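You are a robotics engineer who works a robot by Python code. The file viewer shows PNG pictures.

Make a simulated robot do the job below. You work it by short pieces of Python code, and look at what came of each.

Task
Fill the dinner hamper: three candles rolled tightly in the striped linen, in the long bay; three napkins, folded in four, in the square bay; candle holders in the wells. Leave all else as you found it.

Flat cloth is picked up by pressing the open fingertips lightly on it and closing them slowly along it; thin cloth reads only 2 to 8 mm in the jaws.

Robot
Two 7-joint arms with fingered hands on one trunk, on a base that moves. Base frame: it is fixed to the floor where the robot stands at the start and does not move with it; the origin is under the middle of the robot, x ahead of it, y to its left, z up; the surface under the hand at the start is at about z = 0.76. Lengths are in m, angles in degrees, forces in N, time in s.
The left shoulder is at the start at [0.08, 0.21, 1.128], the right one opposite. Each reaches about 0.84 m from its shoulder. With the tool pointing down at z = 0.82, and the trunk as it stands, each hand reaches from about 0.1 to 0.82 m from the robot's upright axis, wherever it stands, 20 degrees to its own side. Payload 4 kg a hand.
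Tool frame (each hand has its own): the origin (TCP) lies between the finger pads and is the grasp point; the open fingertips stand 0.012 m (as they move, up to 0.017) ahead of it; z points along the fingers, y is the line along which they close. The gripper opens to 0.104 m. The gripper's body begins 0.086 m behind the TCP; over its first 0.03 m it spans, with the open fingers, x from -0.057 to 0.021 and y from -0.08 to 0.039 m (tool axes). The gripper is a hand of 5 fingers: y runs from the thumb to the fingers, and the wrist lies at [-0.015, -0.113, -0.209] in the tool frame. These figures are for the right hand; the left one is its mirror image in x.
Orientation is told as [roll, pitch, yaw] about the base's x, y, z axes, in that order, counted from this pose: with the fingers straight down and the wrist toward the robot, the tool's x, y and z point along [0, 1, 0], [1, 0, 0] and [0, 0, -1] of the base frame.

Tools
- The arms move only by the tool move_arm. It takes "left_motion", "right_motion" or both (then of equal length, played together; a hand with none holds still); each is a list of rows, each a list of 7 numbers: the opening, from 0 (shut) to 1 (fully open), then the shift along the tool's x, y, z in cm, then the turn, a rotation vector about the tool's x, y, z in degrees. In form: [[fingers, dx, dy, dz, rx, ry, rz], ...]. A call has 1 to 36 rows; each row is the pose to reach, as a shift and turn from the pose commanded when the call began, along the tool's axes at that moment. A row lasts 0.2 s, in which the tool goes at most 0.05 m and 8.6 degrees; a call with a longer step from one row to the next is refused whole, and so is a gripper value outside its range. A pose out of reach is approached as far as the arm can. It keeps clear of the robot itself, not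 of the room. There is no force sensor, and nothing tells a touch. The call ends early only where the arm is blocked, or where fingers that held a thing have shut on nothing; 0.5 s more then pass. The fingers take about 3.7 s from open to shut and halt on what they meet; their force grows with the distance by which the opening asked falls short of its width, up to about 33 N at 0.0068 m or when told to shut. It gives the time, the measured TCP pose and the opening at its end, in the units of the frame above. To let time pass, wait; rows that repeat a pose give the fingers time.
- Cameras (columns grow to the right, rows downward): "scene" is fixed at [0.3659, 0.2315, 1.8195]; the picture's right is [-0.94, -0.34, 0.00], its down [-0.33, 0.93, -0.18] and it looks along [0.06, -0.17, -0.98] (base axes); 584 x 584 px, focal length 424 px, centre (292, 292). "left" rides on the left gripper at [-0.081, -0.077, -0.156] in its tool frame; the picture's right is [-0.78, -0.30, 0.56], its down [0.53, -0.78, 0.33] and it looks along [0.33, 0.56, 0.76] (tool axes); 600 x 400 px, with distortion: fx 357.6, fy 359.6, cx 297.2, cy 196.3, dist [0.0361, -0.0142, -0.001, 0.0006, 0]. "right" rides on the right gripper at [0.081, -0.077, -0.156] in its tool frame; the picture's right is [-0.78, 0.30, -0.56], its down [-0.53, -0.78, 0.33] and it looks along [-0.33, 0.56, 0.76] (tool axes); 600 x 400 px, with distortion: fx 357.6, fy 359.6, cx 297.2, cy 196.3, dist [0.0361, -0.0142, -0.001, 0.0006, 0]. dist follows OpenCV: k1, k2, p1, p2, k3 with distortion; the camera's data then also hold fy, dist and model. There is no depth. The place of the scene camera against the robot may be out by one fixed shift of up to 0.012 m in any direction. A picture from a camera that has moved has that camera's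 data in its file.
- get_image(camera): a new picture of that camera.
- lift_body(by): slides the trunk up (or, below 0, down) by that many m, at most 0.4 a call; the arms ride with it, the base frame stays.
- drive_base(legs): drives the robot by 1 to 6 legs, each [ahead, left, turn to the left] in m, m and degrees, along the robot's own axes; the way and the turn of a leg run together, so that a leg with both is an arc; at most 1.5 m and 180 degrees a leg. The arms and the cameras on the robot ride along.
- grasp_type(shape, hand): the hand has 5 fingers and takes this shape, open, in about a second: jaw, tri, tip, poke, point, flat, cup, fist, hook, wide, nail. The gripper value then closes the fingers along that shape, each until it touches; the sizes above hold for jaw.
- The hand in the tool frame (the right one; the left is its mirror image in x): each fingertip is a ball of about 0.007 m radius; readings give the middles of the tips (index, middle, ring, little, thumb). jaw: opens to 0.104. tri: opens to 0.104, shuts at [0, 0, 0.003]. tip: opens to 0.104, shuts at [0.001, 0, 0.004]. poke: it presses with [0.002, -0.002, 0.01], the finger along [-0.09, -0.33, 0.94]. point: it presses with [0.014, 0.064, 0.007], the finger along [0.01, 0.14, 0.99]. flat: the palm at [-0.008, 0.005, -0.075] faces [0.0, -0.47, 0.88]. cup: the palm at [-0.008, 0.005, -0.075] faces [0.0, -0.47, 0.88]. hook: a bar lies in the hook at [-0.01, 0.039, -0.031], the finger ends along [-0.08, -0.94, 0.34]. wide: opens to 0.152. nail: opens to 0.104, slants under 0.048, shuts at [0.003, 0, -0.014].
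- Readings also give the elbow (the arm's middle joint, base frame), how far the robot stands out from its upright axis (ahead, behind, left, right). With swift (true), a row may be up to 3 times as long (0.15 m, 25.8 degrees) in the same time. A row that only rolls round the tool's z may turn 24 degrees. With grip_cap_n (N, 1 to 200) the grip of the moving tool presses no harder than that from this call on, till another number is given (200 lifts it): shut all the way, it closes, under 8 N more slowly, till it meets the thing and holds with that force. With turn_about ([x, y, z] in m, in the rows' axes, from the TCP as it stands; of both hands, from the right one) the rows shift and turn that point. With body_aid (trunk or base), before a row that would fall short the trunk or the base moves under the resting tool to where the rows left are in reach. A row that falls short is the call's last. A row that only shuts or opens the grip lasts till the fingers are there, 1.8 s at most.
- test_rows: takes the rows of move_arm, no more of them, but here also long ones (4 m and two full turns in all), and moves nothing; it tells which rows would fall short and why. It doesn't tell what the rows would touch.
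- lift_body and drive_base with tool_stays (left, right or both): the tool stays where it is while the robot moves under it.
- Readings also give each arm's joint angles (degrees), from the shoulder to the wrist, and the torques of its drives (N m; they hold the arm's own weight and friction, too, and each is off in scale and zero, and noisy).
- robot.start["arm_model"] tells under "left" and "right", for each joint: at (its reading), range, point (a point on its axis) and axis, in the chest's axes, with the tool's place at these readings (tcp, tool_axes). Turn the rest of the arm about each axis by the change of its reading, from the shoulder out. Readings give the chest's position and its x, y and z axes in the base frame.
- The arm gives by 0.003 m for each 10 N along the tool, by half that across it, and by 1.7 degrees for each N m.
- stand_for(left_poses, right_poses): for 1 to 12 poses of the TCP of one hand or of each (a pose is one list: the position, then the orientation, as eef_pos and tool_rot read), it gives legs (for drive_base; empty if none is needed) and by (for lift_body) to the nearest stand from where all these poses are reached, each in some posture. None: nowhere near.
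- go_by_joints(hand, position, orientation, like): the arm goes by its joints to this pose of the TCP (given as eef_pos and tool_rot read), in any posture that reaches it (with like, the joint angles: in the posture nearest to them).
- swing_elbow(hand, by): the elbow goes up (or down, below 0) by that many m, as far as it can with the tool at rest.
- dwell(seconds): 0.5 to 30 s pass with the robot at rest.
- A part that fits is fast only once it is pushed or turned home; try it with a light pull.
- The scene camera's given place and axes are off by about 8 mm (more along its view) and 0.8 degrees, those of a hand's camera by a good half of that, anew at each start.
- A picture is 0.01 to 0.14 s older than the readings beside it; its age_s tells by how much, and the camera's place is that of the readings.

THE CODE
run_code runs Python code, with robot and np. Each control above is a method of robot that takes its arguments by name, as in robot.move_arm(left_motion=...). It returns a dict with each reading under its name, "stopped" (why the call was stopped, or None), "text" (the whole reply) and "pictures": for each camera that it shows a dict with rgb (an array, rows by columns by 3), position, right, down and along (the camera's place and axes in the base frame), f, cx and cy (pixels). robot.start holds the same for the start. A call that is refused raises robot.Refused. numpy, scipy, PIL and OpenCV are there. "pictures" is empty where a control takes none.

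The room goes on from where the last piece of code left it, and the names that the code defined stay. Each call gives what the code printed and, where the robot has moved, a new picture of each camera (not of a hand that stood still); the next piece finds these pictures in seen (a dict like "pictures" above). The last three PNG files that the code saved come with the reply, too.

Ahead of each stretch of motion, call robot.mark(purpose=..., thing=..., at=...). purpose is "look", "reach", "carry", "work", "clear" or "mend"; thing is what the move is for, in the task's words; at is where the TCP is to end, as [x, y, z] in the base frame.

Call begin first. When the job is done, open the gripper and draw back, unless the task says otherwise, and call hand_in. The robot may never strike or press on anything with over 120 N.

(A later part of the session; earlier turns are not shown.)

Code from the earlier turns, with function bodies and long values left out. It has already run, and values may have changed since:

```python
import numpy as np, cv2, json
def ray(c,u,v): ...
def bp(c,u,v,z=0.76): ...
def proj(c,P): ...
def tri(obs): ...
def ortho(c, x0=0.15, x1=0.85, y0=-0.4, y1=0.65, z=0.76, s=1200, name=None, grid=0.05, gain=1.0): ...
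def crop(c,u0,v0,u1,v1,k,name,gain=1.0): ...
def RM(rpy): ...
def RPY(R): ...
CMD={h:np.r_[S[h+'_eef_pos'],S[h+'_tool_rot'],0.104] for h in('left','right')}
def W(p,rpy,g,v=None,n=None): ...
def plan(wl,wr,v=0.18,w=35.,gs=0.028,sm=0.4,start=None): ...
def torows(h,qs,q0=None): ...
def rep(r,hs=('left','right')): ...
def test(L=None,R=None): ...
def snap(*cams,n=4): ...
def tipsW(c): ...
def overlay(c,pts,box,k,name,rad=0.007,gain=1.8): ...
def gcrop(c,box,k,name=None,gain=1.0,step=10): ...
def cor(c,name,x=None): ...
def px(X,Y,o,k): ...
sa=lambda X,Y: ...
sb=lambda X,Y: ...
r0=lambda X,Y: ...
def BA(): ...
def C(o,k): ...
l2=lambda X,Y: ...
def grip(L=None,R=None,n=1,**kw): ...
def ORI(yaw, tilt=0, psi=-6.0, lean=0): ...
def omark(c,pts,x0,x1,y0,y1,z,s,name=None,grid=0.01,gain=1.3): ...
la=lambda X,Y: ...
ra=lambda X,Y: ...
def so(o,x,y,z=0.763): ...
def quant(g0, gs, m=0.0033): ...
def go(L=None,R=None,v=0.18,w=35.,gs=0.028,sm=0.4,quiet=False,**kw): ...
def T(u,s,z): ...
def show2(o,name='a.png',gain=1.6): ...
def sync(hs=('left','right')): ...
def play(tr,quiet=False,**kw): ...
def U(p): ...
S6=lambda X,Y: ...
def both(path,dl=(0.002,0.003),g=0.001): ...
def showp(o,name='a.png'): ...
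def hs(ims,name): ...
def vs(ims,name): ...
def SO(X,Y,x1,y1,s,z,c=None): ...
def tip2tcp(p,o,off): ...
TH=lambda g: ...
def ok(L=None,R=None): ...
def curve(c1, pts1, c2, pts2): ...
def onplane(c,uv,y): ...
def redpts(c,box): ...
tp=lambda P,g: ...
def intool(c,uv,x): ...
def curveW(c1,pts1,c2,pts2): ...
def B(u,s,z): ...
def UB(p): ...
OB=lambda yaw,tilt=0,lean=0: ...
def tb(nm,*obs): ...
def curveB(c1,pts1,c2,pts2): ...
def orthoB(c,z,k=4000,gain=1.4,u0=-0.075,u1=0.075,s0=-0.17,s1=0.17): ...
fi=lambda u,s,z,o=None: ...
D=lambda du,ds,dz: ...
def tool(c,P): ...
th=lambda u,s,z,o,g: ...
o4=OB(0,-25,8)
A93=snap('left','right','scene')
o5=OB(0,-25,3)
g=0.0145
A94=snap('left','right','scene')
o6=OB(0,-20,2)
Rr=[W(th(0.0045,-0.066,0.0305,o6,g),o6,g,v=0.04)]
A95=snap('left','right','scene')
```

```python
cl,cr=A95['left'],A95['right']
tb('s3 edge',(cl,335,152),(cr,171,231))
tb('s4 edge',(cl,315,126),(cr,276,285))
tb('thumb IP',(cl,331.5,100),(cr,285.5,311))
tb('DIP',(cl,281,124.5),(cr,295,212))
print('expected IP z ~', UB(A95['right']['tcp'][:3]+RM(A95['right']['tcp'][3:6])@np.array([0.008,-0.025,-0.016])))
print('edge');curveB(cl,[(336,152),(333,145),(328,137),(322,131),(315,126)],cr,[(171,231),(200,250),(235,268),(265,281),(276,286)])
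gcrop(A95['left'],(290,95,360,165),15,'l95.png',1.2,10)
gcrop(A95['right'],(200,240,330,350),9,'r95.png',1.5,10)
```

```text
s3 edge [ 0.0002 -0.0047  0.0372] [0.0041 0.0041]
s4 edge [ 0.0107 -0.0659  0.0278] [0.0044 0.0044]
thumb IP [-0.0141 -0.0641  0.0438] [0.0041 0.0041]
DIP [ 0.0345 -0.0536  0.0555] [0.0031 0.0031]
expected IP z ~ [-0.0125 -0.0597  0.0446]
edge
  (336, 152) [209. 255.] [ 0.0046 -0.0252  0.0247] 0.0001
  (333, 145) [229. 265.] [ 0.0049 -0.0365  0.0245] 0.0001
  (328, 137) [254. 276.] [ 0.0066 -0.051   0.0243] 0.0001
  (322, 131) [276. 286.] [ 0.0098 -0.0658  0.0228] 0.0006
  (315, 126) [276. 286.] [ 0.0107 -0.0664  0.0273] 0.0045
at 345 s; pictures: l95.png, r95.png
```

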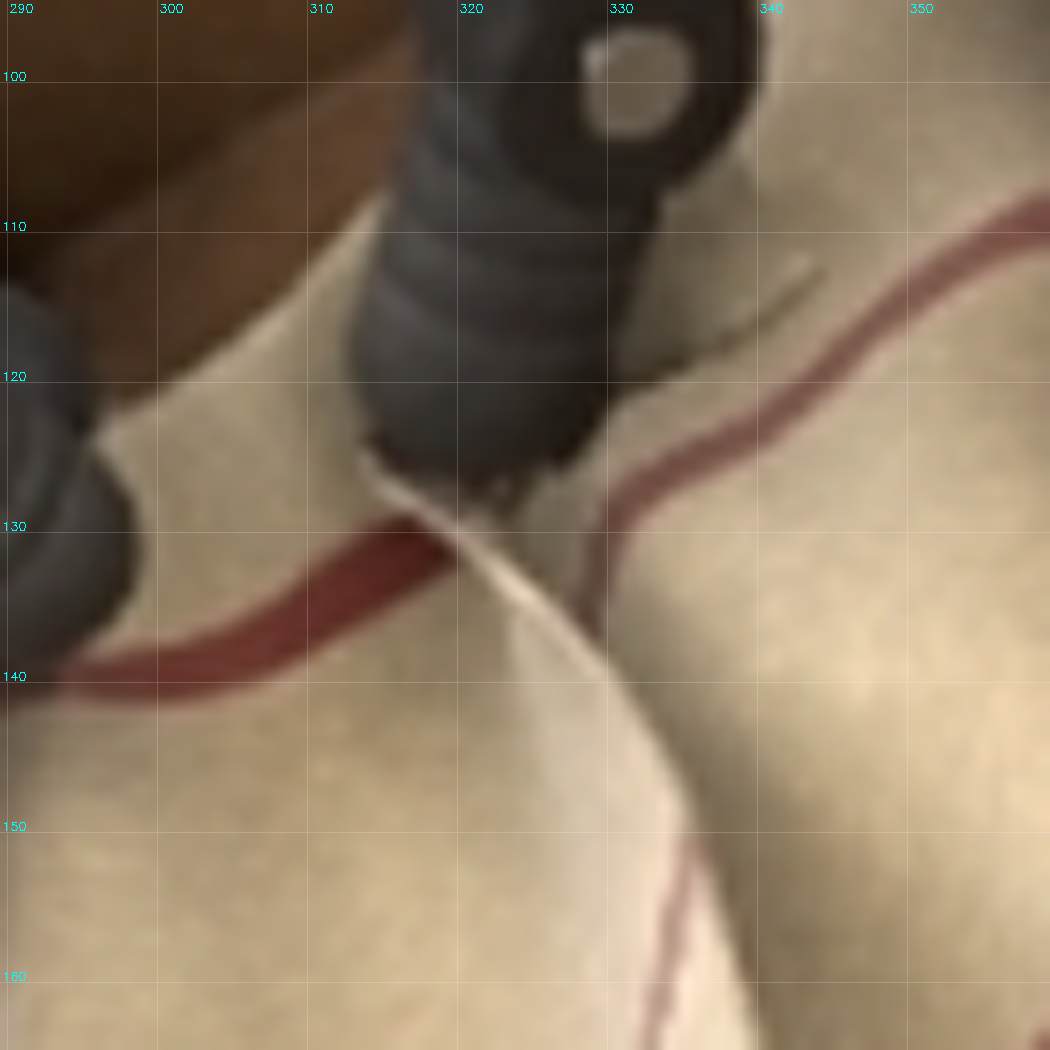

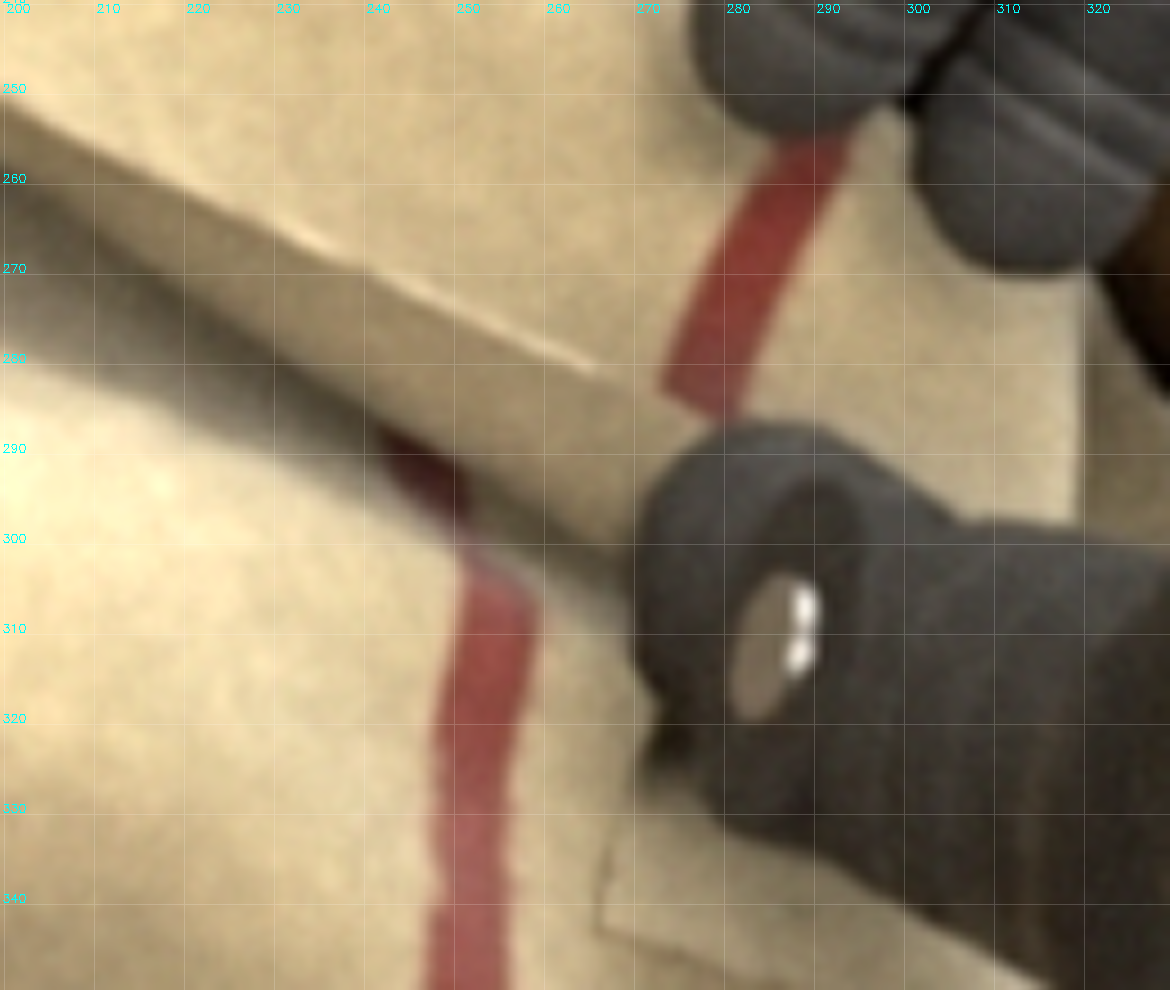

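```python
o7=OB(0,-13,2)
Rr=[W(th(0.0045,-0.050,0.0290,o6,g),o6,g,v=0.03),W(th(0.0105,-0.051,0.0272,o7,0.001),o7,0.001,n=5),W(th(0.0105,-0.051,0.0272,o7,0.001),o7,0.001,n=1)]
print(ok(None,Rr))
robot.mark(purpose='reach',thing='striped linen',at=[float(a) for a in Rr[-1]['q'][:3]])
r=go(None,Rr,v=0.05,sm=0.1,grip_cap_n=10)
A96=snap('left','right','scene')
print(np.round([UB(p) for p in tipsW(A96['right'])],4))
gcrop(A96['left'],(250,60,450,340),4,'l96.png',1.3,20)
gcrop(A96['right'],(180,160,400,380),5,'r96.png',1.6,20)
```

```text
OK
right pos [ 0.5142 -0.2756  0.7967] rot [2.1, -13.2, -4.8] gap 0.0 err mm [-0.4 -0.8 -0.1] 
   J [70.5, 15.3, -63.5, 108.1, 14.0, -63.9, 3.7] T [-0.97, 4.28, 1.71, 5.13, -0.09, 0.93, -0.04]
t 347.3 stopped None
[[ 0.0202 -0.0425  0.0282]
 [ 0.0191 -0.0597  0.0276]
 [-0.0028 -0.0794  0.0818]
 [-0.0054 -0.09    0.0889]
 [ 0.0121 -0.0518  0.0262]]
at 348 s; pictures: scene, right, l96.png, r96.png
```

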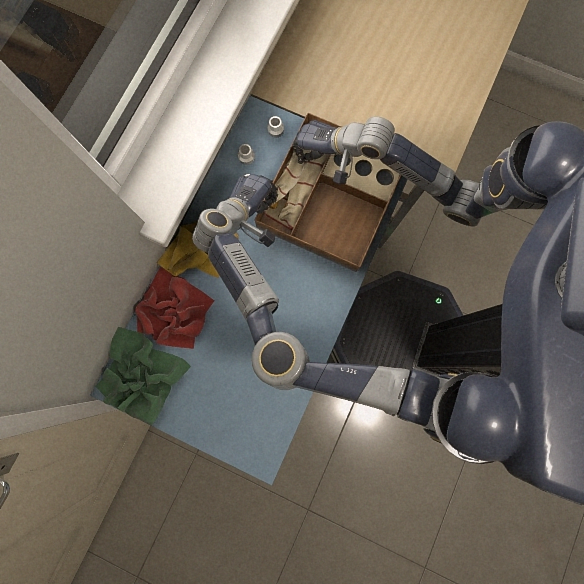

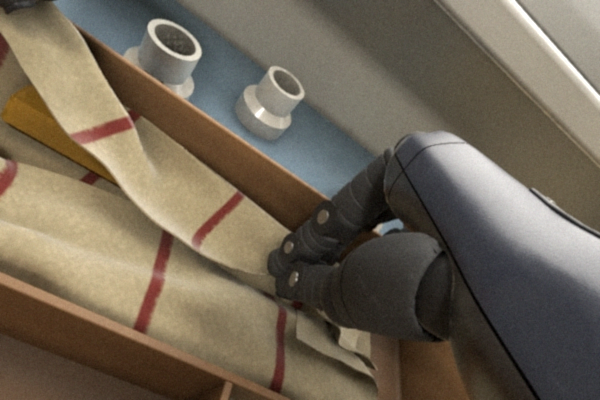

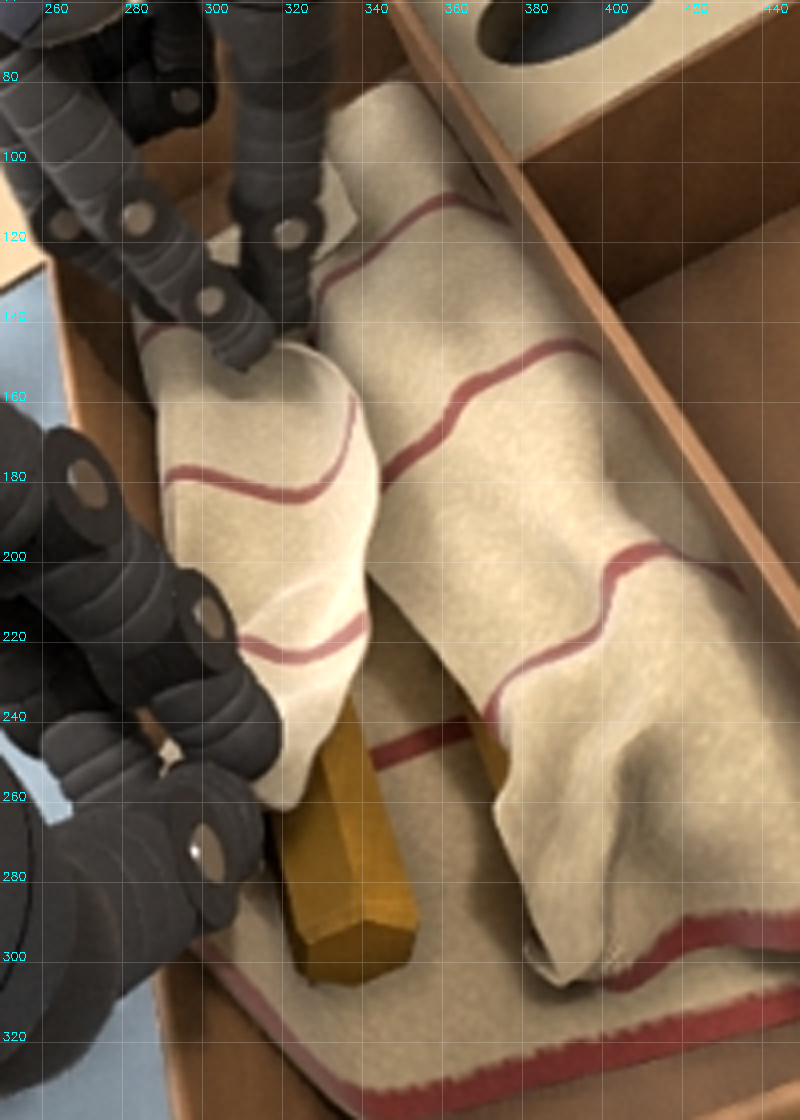

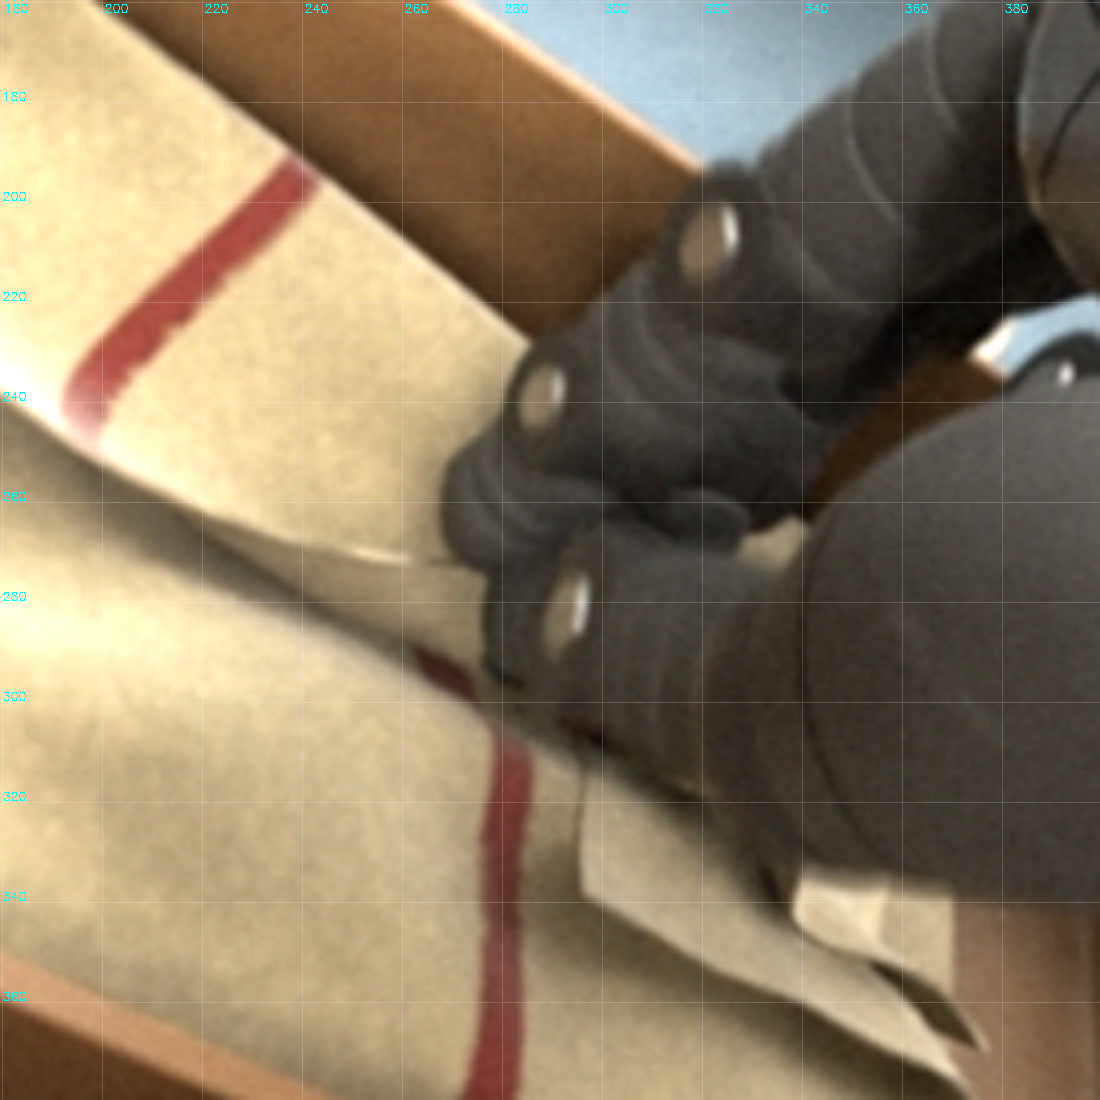

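```python
p0=CMD['right'][:3].copy()
Rr=[W(p0+D(-0.003,0,0.02),o7,0.001)]
robot.mark(purpose='work',thing='striped linen',at=[float(a) for a in Rr[-1]['q'][:3]])
r=go(None,Rr,v=0.04,sm=0.2)
A97=snap('left','right','scene')
print(np.round([UB(p) for p in tipsW(A97['right'])],4))
gcrop(A97['left'],(250,60,450,340),4,'l97.png',1.3,20)
gcrop(A97['right'],(180,160,400,380),5,'r97.png',1.6,20)
```

```text
right pos [ 0.5114 -0.275   0.8168] rot [2.0, -13.2, -4.8] gap 0.0 err mm [-0.2 -0.4 -0. ] 
   J [68.9, 17.8, -62.3, 110.7, 14.9, -67.7, 5.9] T [-0.79, 4.02, 2.07, 5.04, -0.04, 0.83, -0.02]
t 349.0 stopped None
[[ 0.0165 -0.0434  0.0476]
 [ 0.0177 -0.06    0.0483]
 [-0.0055 -0.0785  0.1117]
 [-0.0087 -0.0906  0.1156]
 [ 0.009  -0.0517  0.0468]]
at 349 s; pictures: scene, right, l97.png, r97.png
```

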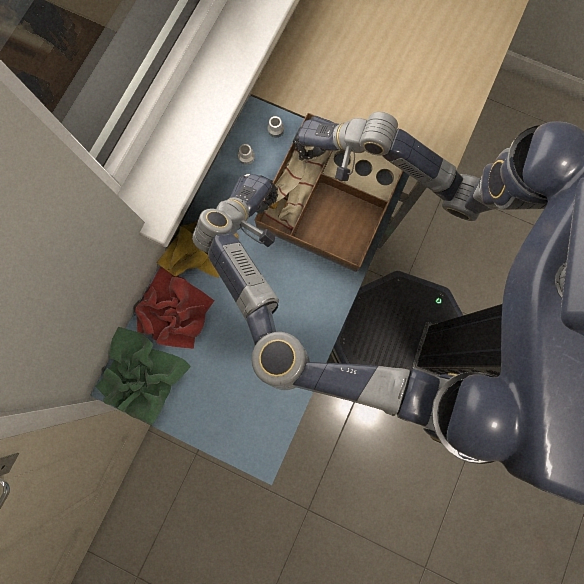

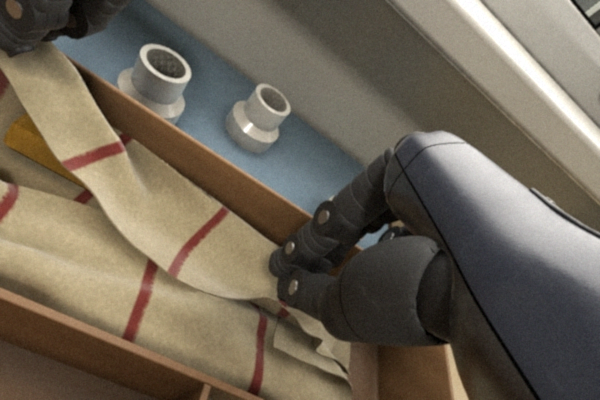

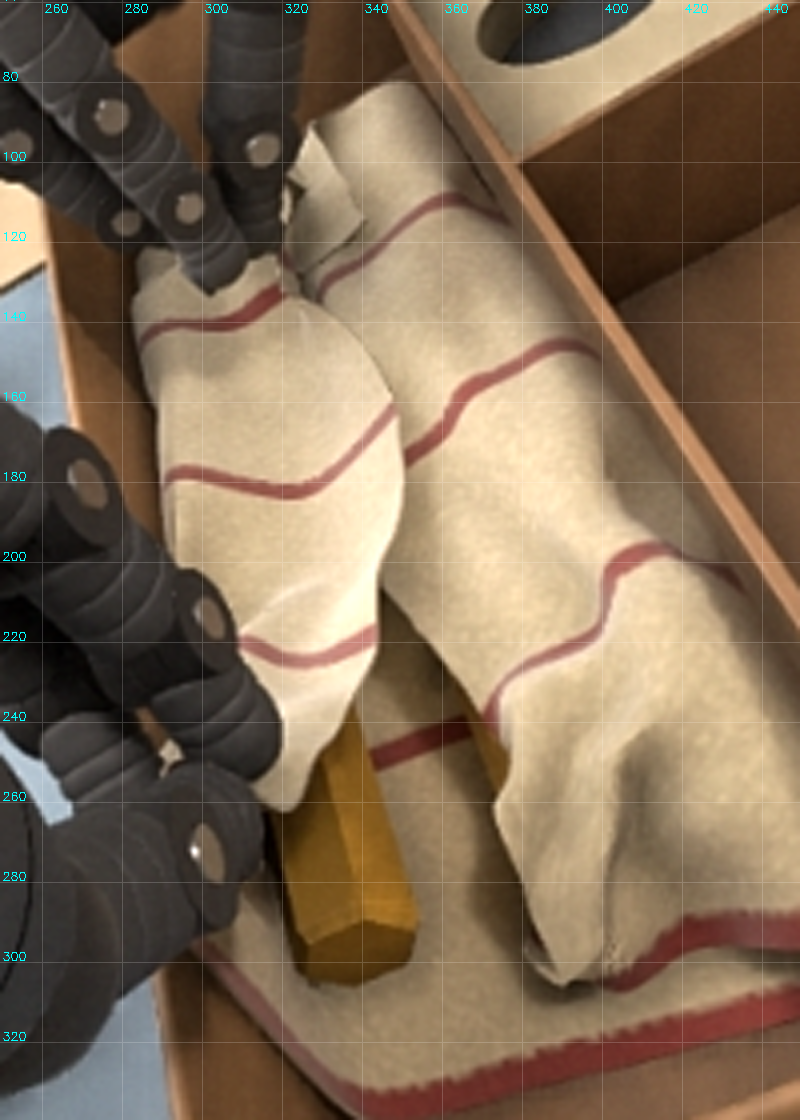

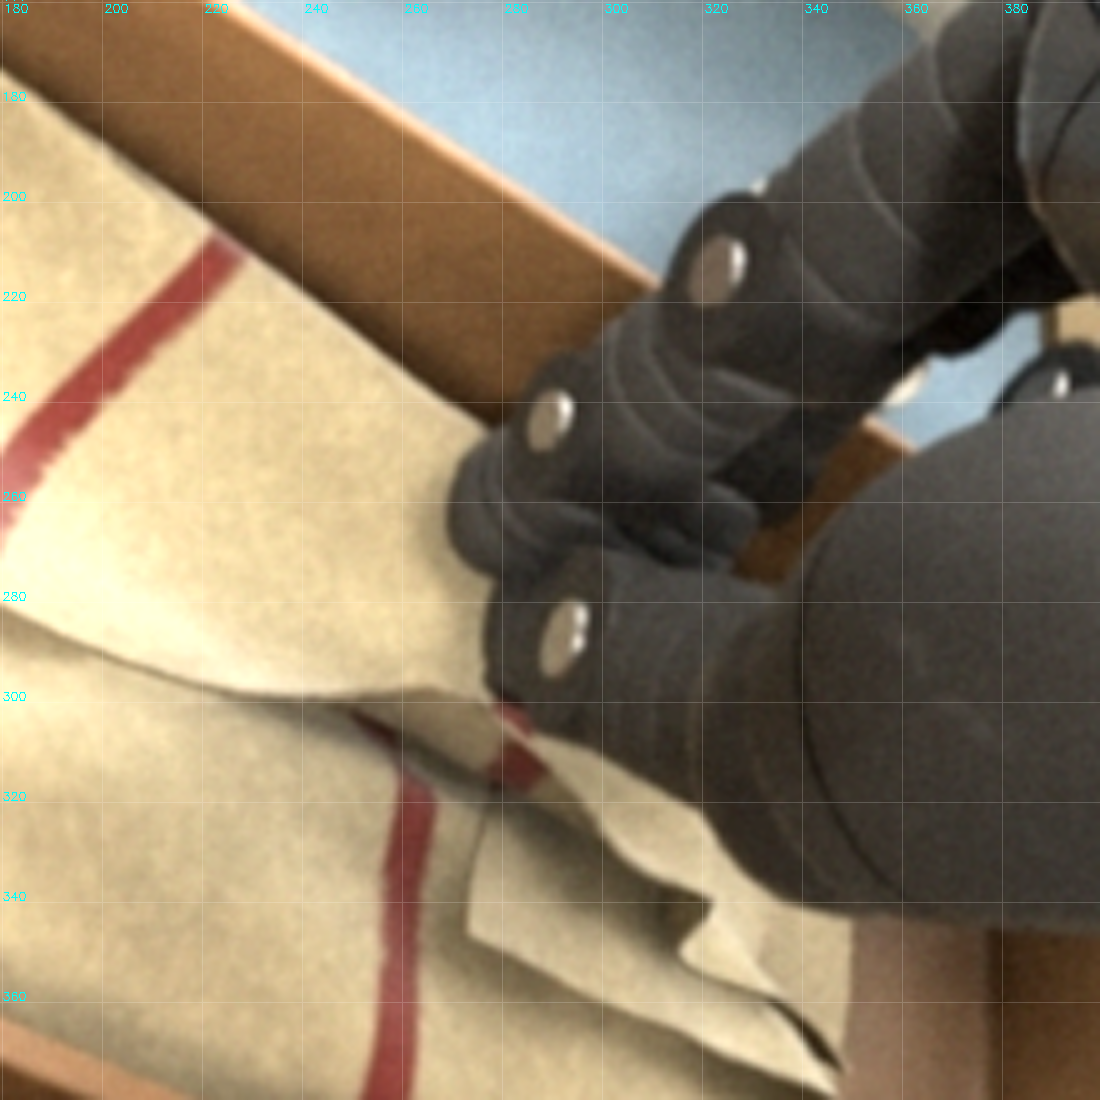

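```python
p0=CMD['right'][:3].copy()
o8=OB(0,-21,8);g8=0.066
Rr=[W(p0+D(0.002,0.012,0.028),o7,0.016),W(th(-0.009,0.030,0.058,o8,0.056),o8,0.056),W(th(-0.008,0.050,0.052,o8,g8),o8,g8),W(th(-0.008,0.051,0.0320,o8,g8),o8,g8,v=0.05)]
print(ok(None,Rr))
for w in Rr:
    q=w['q'];print(UB(q[:3]),'fing',UB(q[:3]+RM(q[3:6])@np.array([0.009,q[6]/2+0.007,0.004])),'PIP',UB(q[:3]+RM(q[3:6])@np.array([0.009,0.027+q[6]*0.33,-0.036])))
robot.mark(purpose='mend',thing='striped linen',at=[float(a) for a in Rr[-1]['q'][:3]])
r=go(None,Rr,v=0.10,sm=0.3)
A98=snap('left','right','scene')
print(np.round([UB(p) for p in tipsW(A98['right'])],4))
gcrop(A98['left'],(220,80,460,340),4,'l98.png',1.3,20)
gcrop(A98['right'],(160,140,400,400),4,'r98.png',1.6,20)
```

```text
OK
[ 0.0161 -0.0391  0.0798] fing [ 0.0316 -0.03    0.0796] PIP [ 0.0394 -0.0314  0.1224]
[0.0226 0.0296 0.0733] fing [0.0563 0.0391 0.0833] PIP [0.0518 0.0335 0.1241]
[0.0283 0.0496 0.0691] fing [0.0666 0.0591 0.0809] PIP [0.0606 0.0535 0.121 ]
[0.0283 0.0506 0.0491] fing [0.0666 0.0601 0.0609] PIP [0.0606 0.0545 0.101 ]
right pos [ 0.5341 -0.1746  0.8141] rot [8.0, -20.9, -4.7] gap 0.065 err mm [ 0.1 -0.2 -0. ] 
   J [58.9, 9.9, -66.0, 109.5, 1.6, -55.3, 17.6] T [0.06, 2.94, 1.26, 5.17, -0.19, 1.05, -0.06]
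t 355.2 stopped None
[[ 0.0667  0.06    0.061 ]
 [ 0.0681  0.0421  0.0586]
 [ 0.0031  0.0177  0.0945]
 [ 0.0003  0.0058  0.0988]
 [-0.0083  0.0496  0.0318]]
at 355 s; pictures: scene, right, l98.png, r98.png
```

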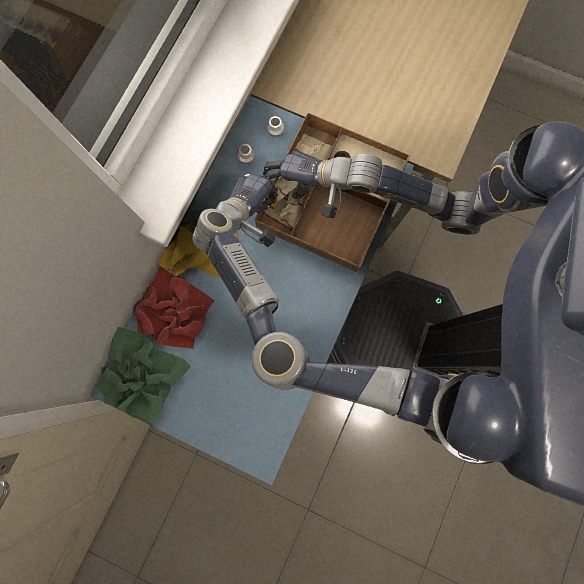

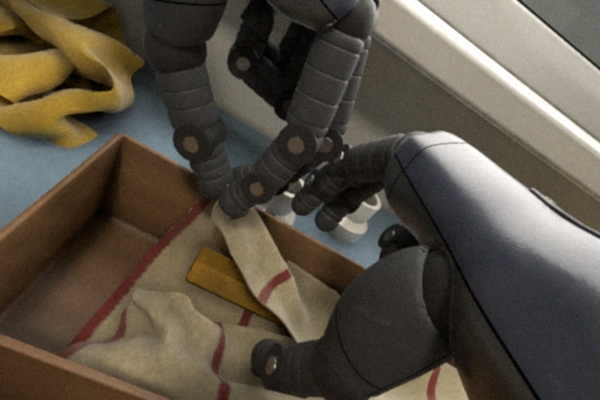

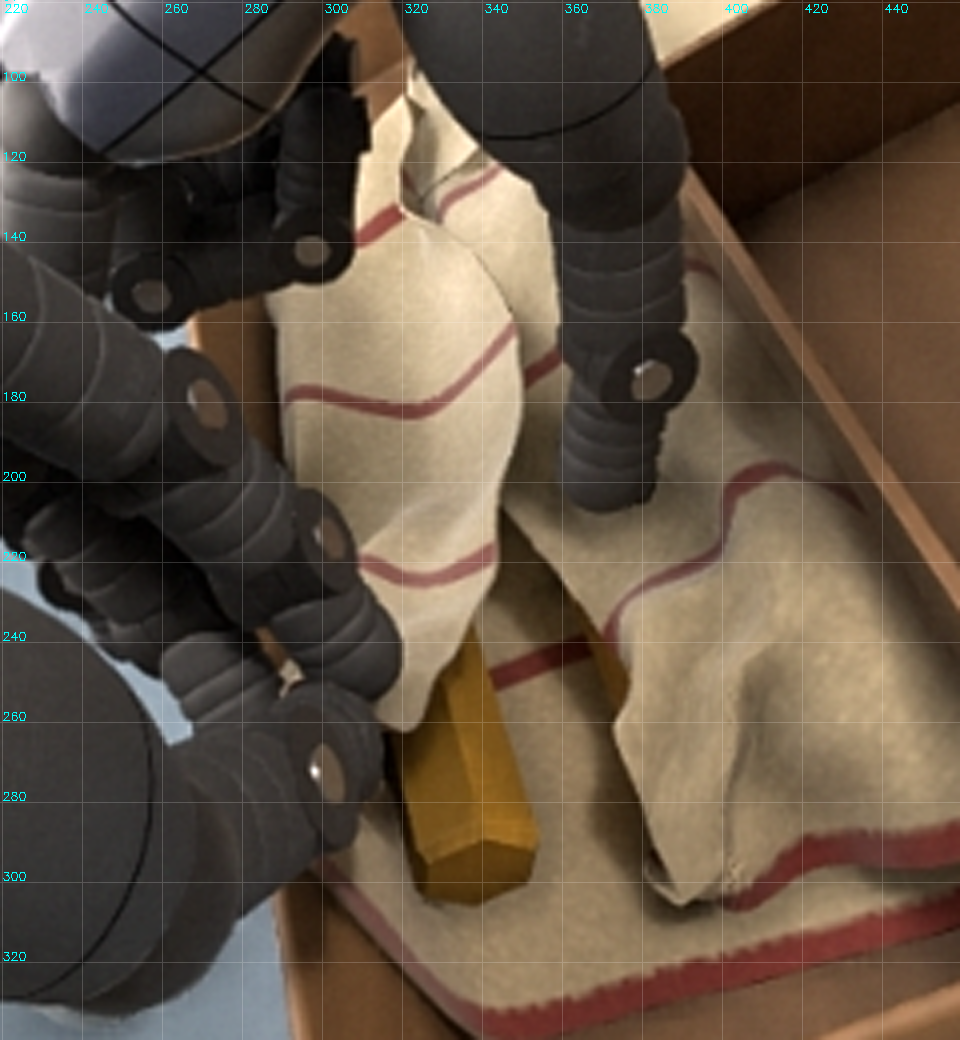

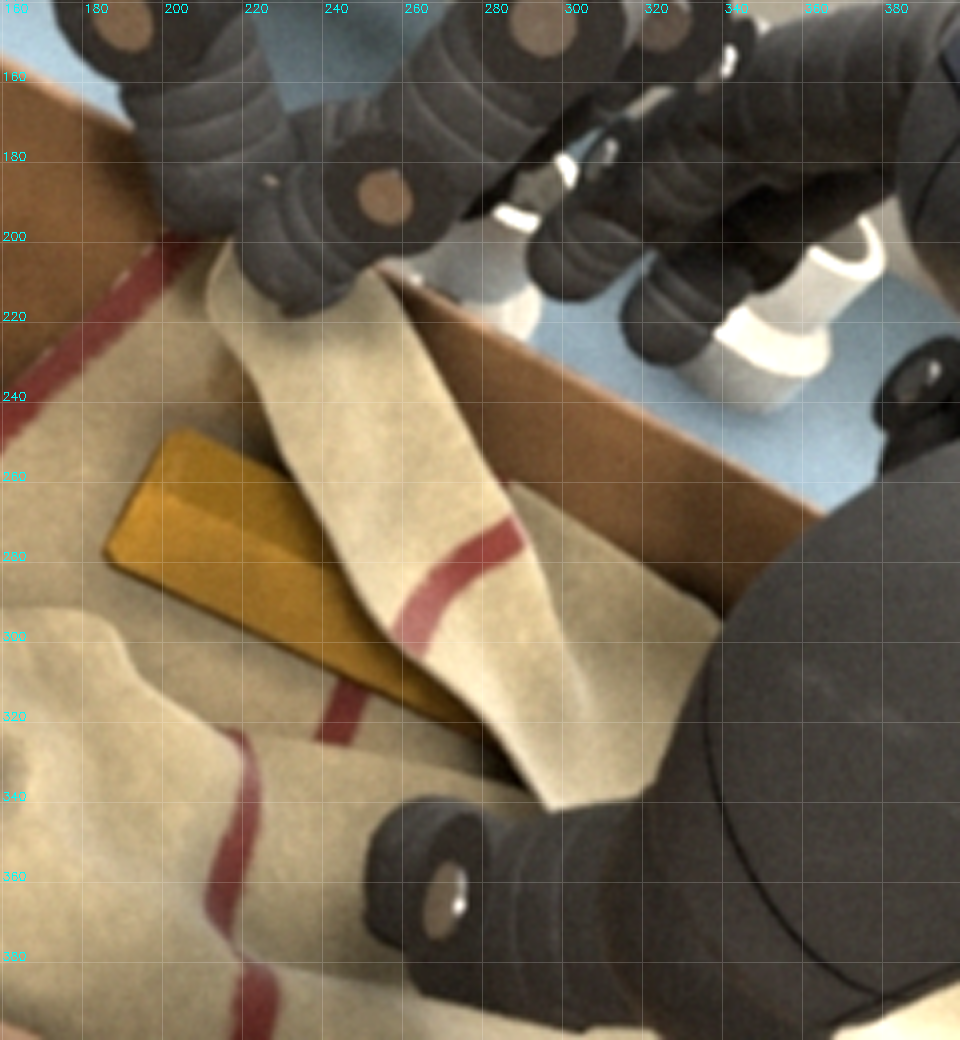

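```python
cl,cr=A98['left'],A98['right']
tb('s2 edge',(cl,343,217),(cr,262,300))
tb('thumb IP',(cl,382.5,174),(cr,270.5,364.5))
Rr=[W(th(-0.002,0.056,0.0305,o8,0.060),o8,0.060,n=2),W(th(0.014,0.056,0.0305,o8,0.044),o8,0.044,n=4),W(th(0.028,0.050,0.034,o8,0.030),o8,0.030,n=4)]
print(ok(None,Rr))
robot.mark(purpose='mend',thing='striped linen',at=[float(a) for a in Rr[-1]['q'][:3]])
r=go(None,Rr,v=0.05,sm=0.2)
A99=snap('left','right','scene')
print(np.round([UB(p) for p in tipsW(A99['right'])],4))
gcrop(A99['left'],(220,80,460,340),4,'l99.png',1.3,20)
gcrop(A99['right'],(160,140,400,400),4,'r99.png',1.6,20)
```

```text
s2 edge [0.0128 0.0568 0.0333] [0.0028 0.0028]
thumb IP [-0.0239  0.051   0.0463] [0.0031 0.0031]
OK
right pos [ 0.5531 -0.1769  0.8089] rot [8.0, -20.9, -4.7] gap 0.0309 err mm [ 0.   0.1 -0.8] 
   J [54.9, 15.0, -64.5, 105.3, 2.5, -53.8, 21.9] T [-0.51, 4.72, 1.89, 4.96, -0.33, 1.0, -0.04]
t 357.8 stopped None
[[0.0678 0.0587 0.0487]
 [0.0703 0.0411 0.0485]
 [0.0226 0.0171 0.0893]
 [0.0194 0.0051 0.0936]
 [0.0295 0.0502 0.035 ]]
at 358 s; pictures: scene, right, l99.png, r99.png
```

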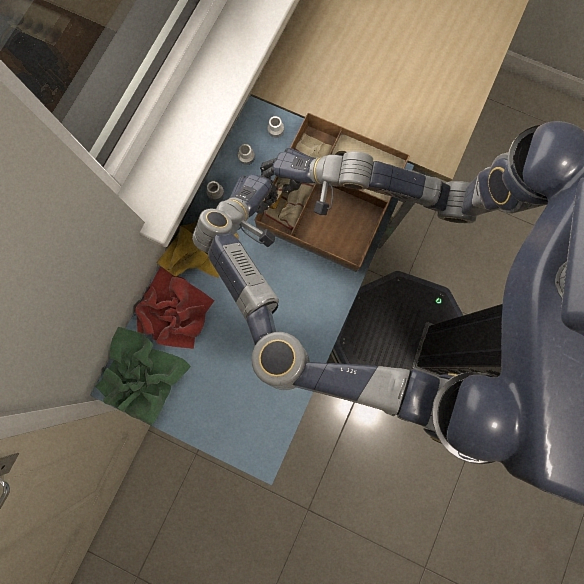

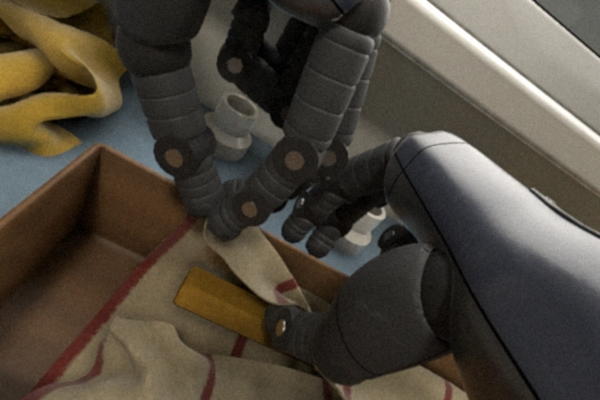

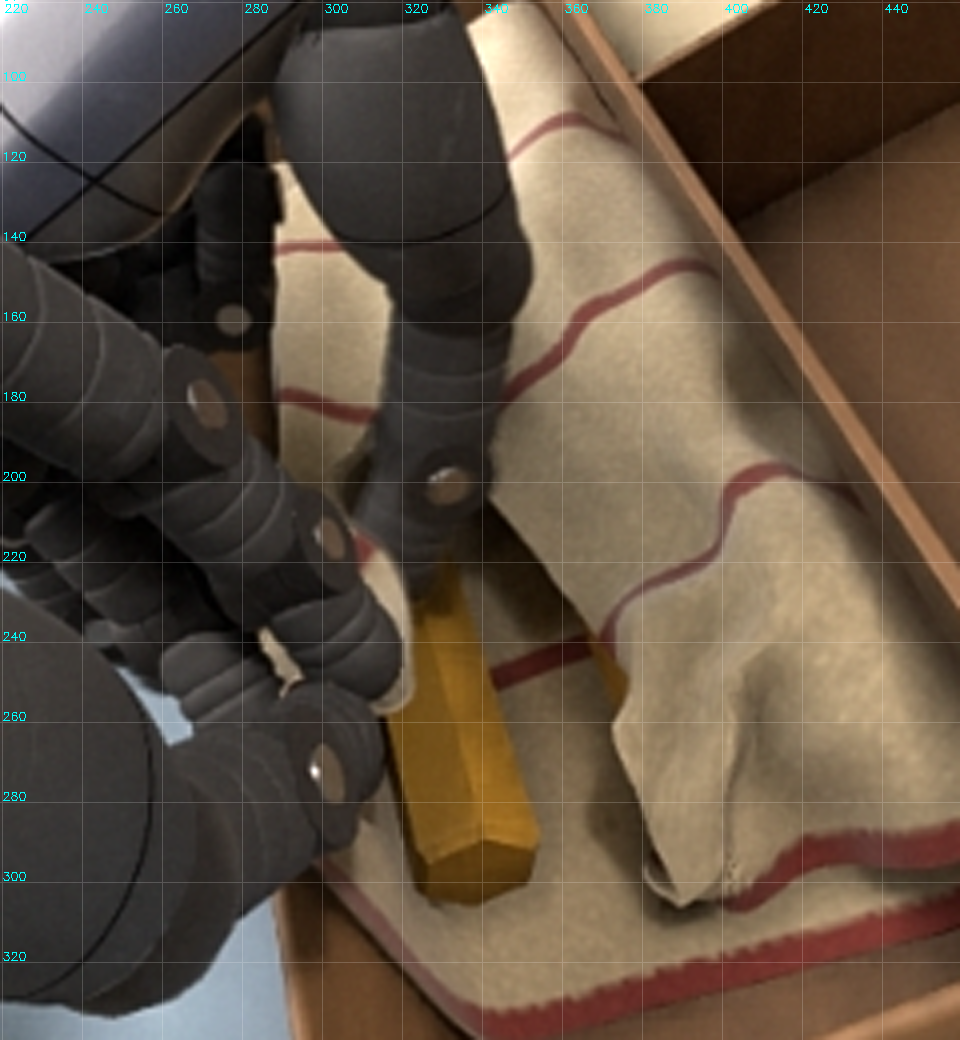

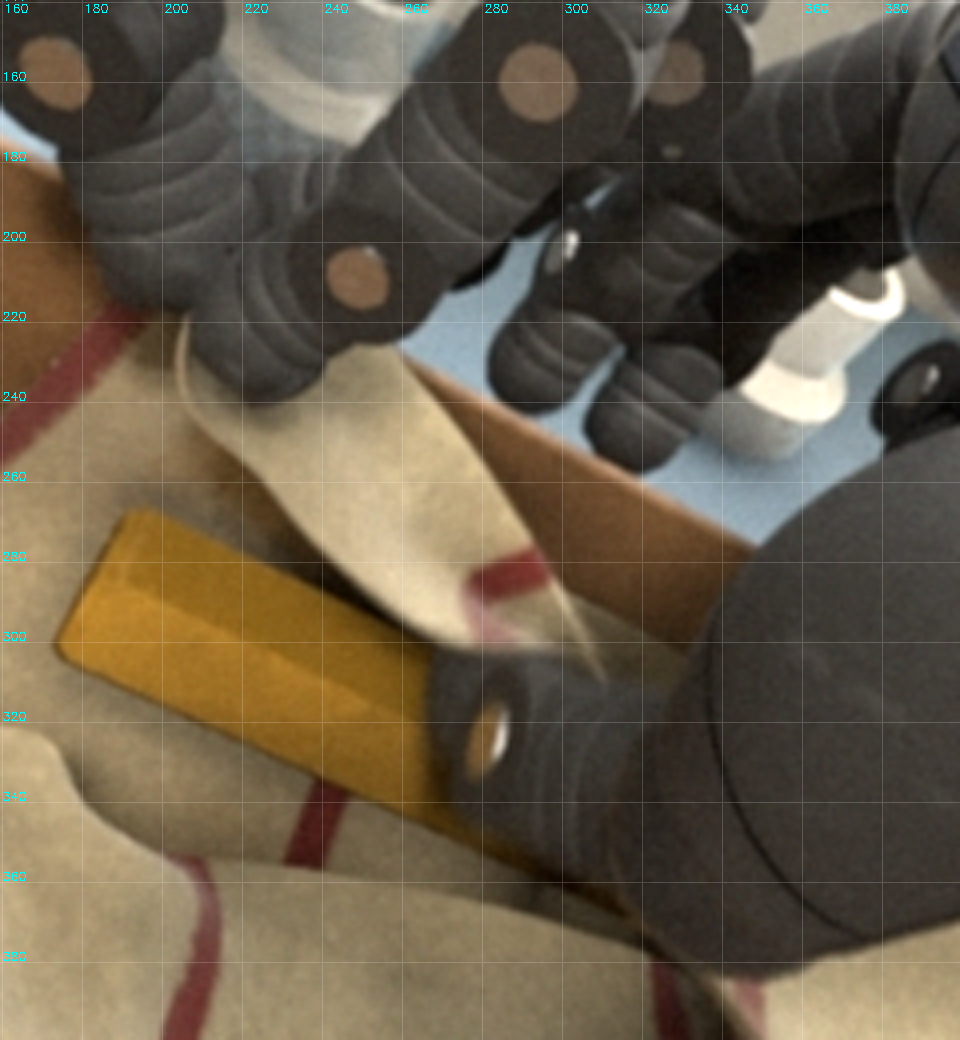

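```python
Rr=[W(th(0.033,0.042,0.050,o8,0.030),o8,0.030,n=3),W(th(0.040,0.034,0.070,o8,0.030),o8,0.030,n=3)]
print(ok(None,Rr))
robot.mark(purpose='mend',thing='striped linen',at=[float(a) for a in Rr[-1]['q'][:3]])
r=go(None,Rr,v=0.05,sm=0.2)
A100=snap('left','right','scene')
print(np.round([UB(p) for p in tipsW(A100['right'])],4))
gcrop(A100['left'],(220,80,460,340),4,'l100.png',1.3,20)
gcrop(A100['right'],(140,140,420,400),4,'r100.png',1.6,20)
```

```text
OK
right pos [ 0.5635 -0.1945  0.8452] rot [8.0, -20.9, -4.7] gap 0.0278 err mm [-0.2 -0.6 -0.5] 
   J [53.1, 23.5, -62.0, 106.9, 8.5, -59.6, 24.2] T [-0.54, 4.81, 2.12, 5.25, -0.35, 0.92, -0.03]
t 360.0 stopped None
[[ 0.0812  0.0425  0.0858]
 [ 0.0833  0.0244  0.0838]
 [ 0.0342  0.0002  0.1251]
 [ 0.0312 -0.0116  0.1299]
 [ 0.0384  0.0328  0.07  ]]
at 360 s; pictures: scene, right, l100.png, r100.png
```

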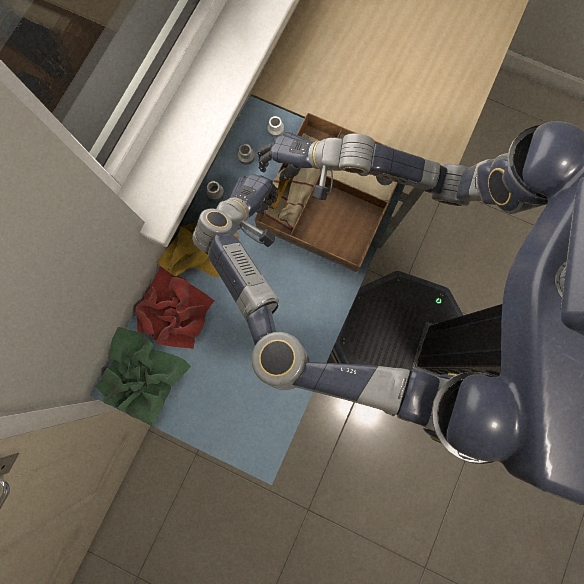

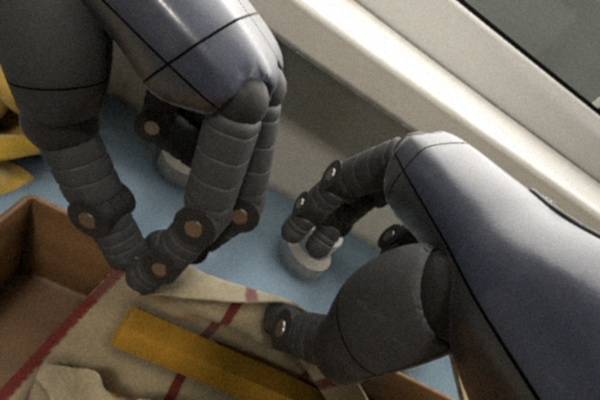

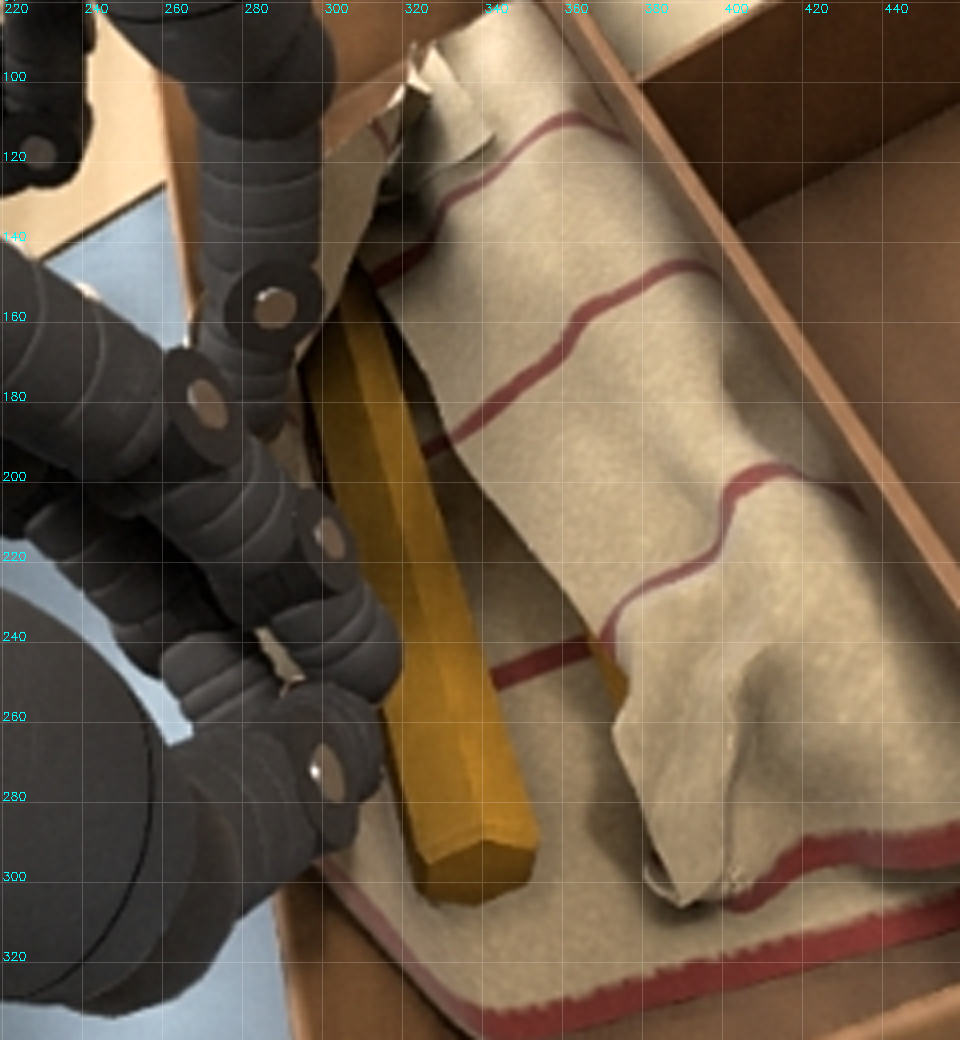

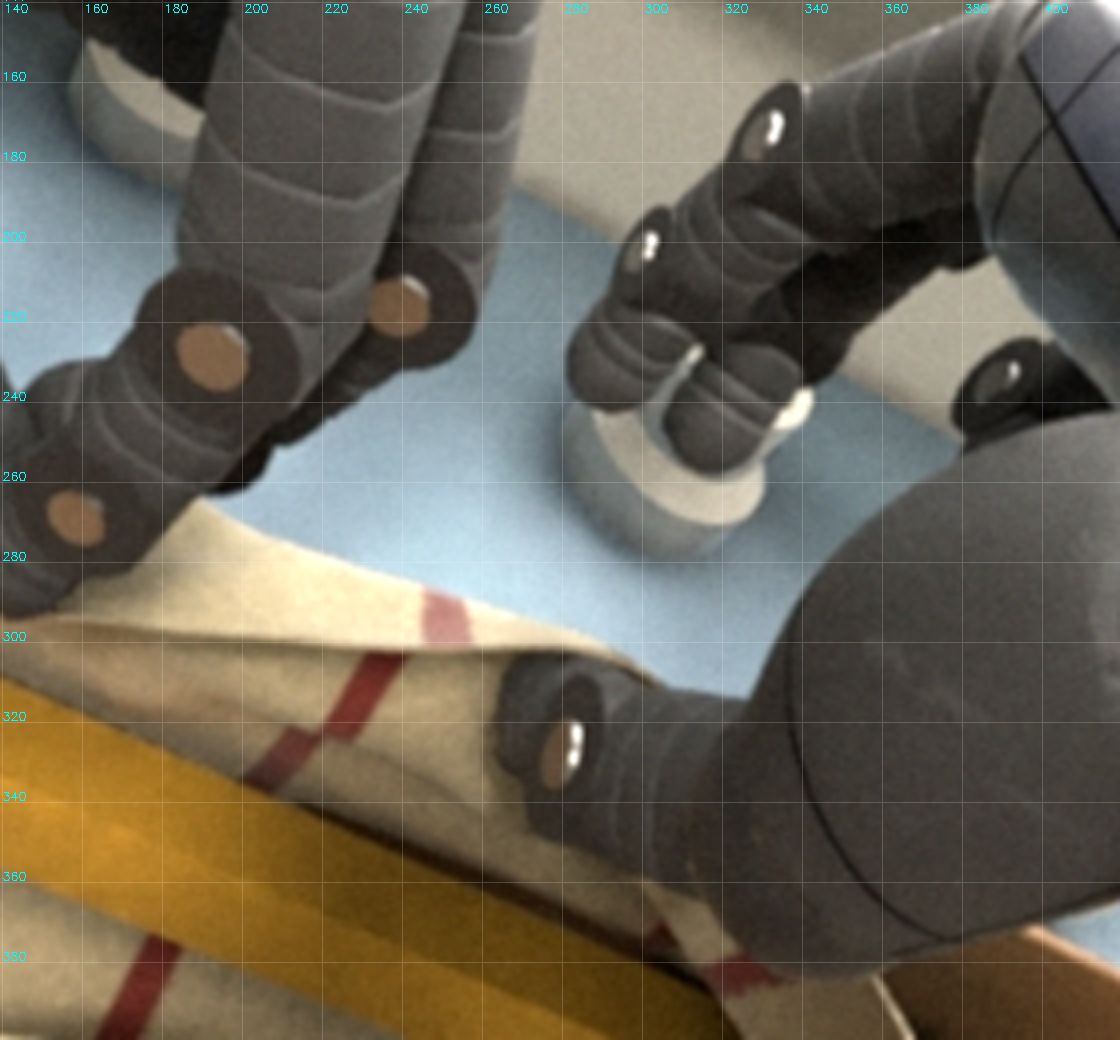

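```python
o9=OB(0,-19,3)
Rr=[W(th(0.034,0.012,0.054,o8,0.030),o8,0.030),W(th(0.034,-0.035,0.048,o9,0.030),o9,0.030)]
print(ok(None,Rr))
robot.mark(purpose='mend',thing='striped linen',at=[float(a) for a in Rr[-1]['q'][:3]])
r=go(None,Rr,v=0.05,sm=0.2)
A101=snap('left','right','scene')
print(np.round([UB(p) for p in tipsW(A101['right'])],4))
gcrop(A101['left'],(220,60,440,300),5,'l101.png',1.3,20)
gcrop(A101['right'],(100,140,420,400),4,'r101.png',1.6,20)
```

```text
OK
right pos [ 0.5524 -0.2622  0.8227] rot [3.2, -18.9, -4.7] gap 0.0278 err mm [-0.1 -0.3 -0.3] 
   J [64.0, 22.0, -63.3, 105.3, 13.5, -58.5, 12.4] T [-1.12, 5.08, 2.63, 4.85, -0.16, 1.06, -0.02]
t 362.2 stopped None
[[ 0.0761 -0.0261  0.0618]
 [ 0.0777 -0.0444  0.0611]
 [ 0.0295 -0.0638  0.1059]
 [ 0.0263 -0.0751  0.1117]
 [ 0.0326 -0.0358  0.0483]]
at 362 s; pictures: scene, right, l101.png, r101.png
```

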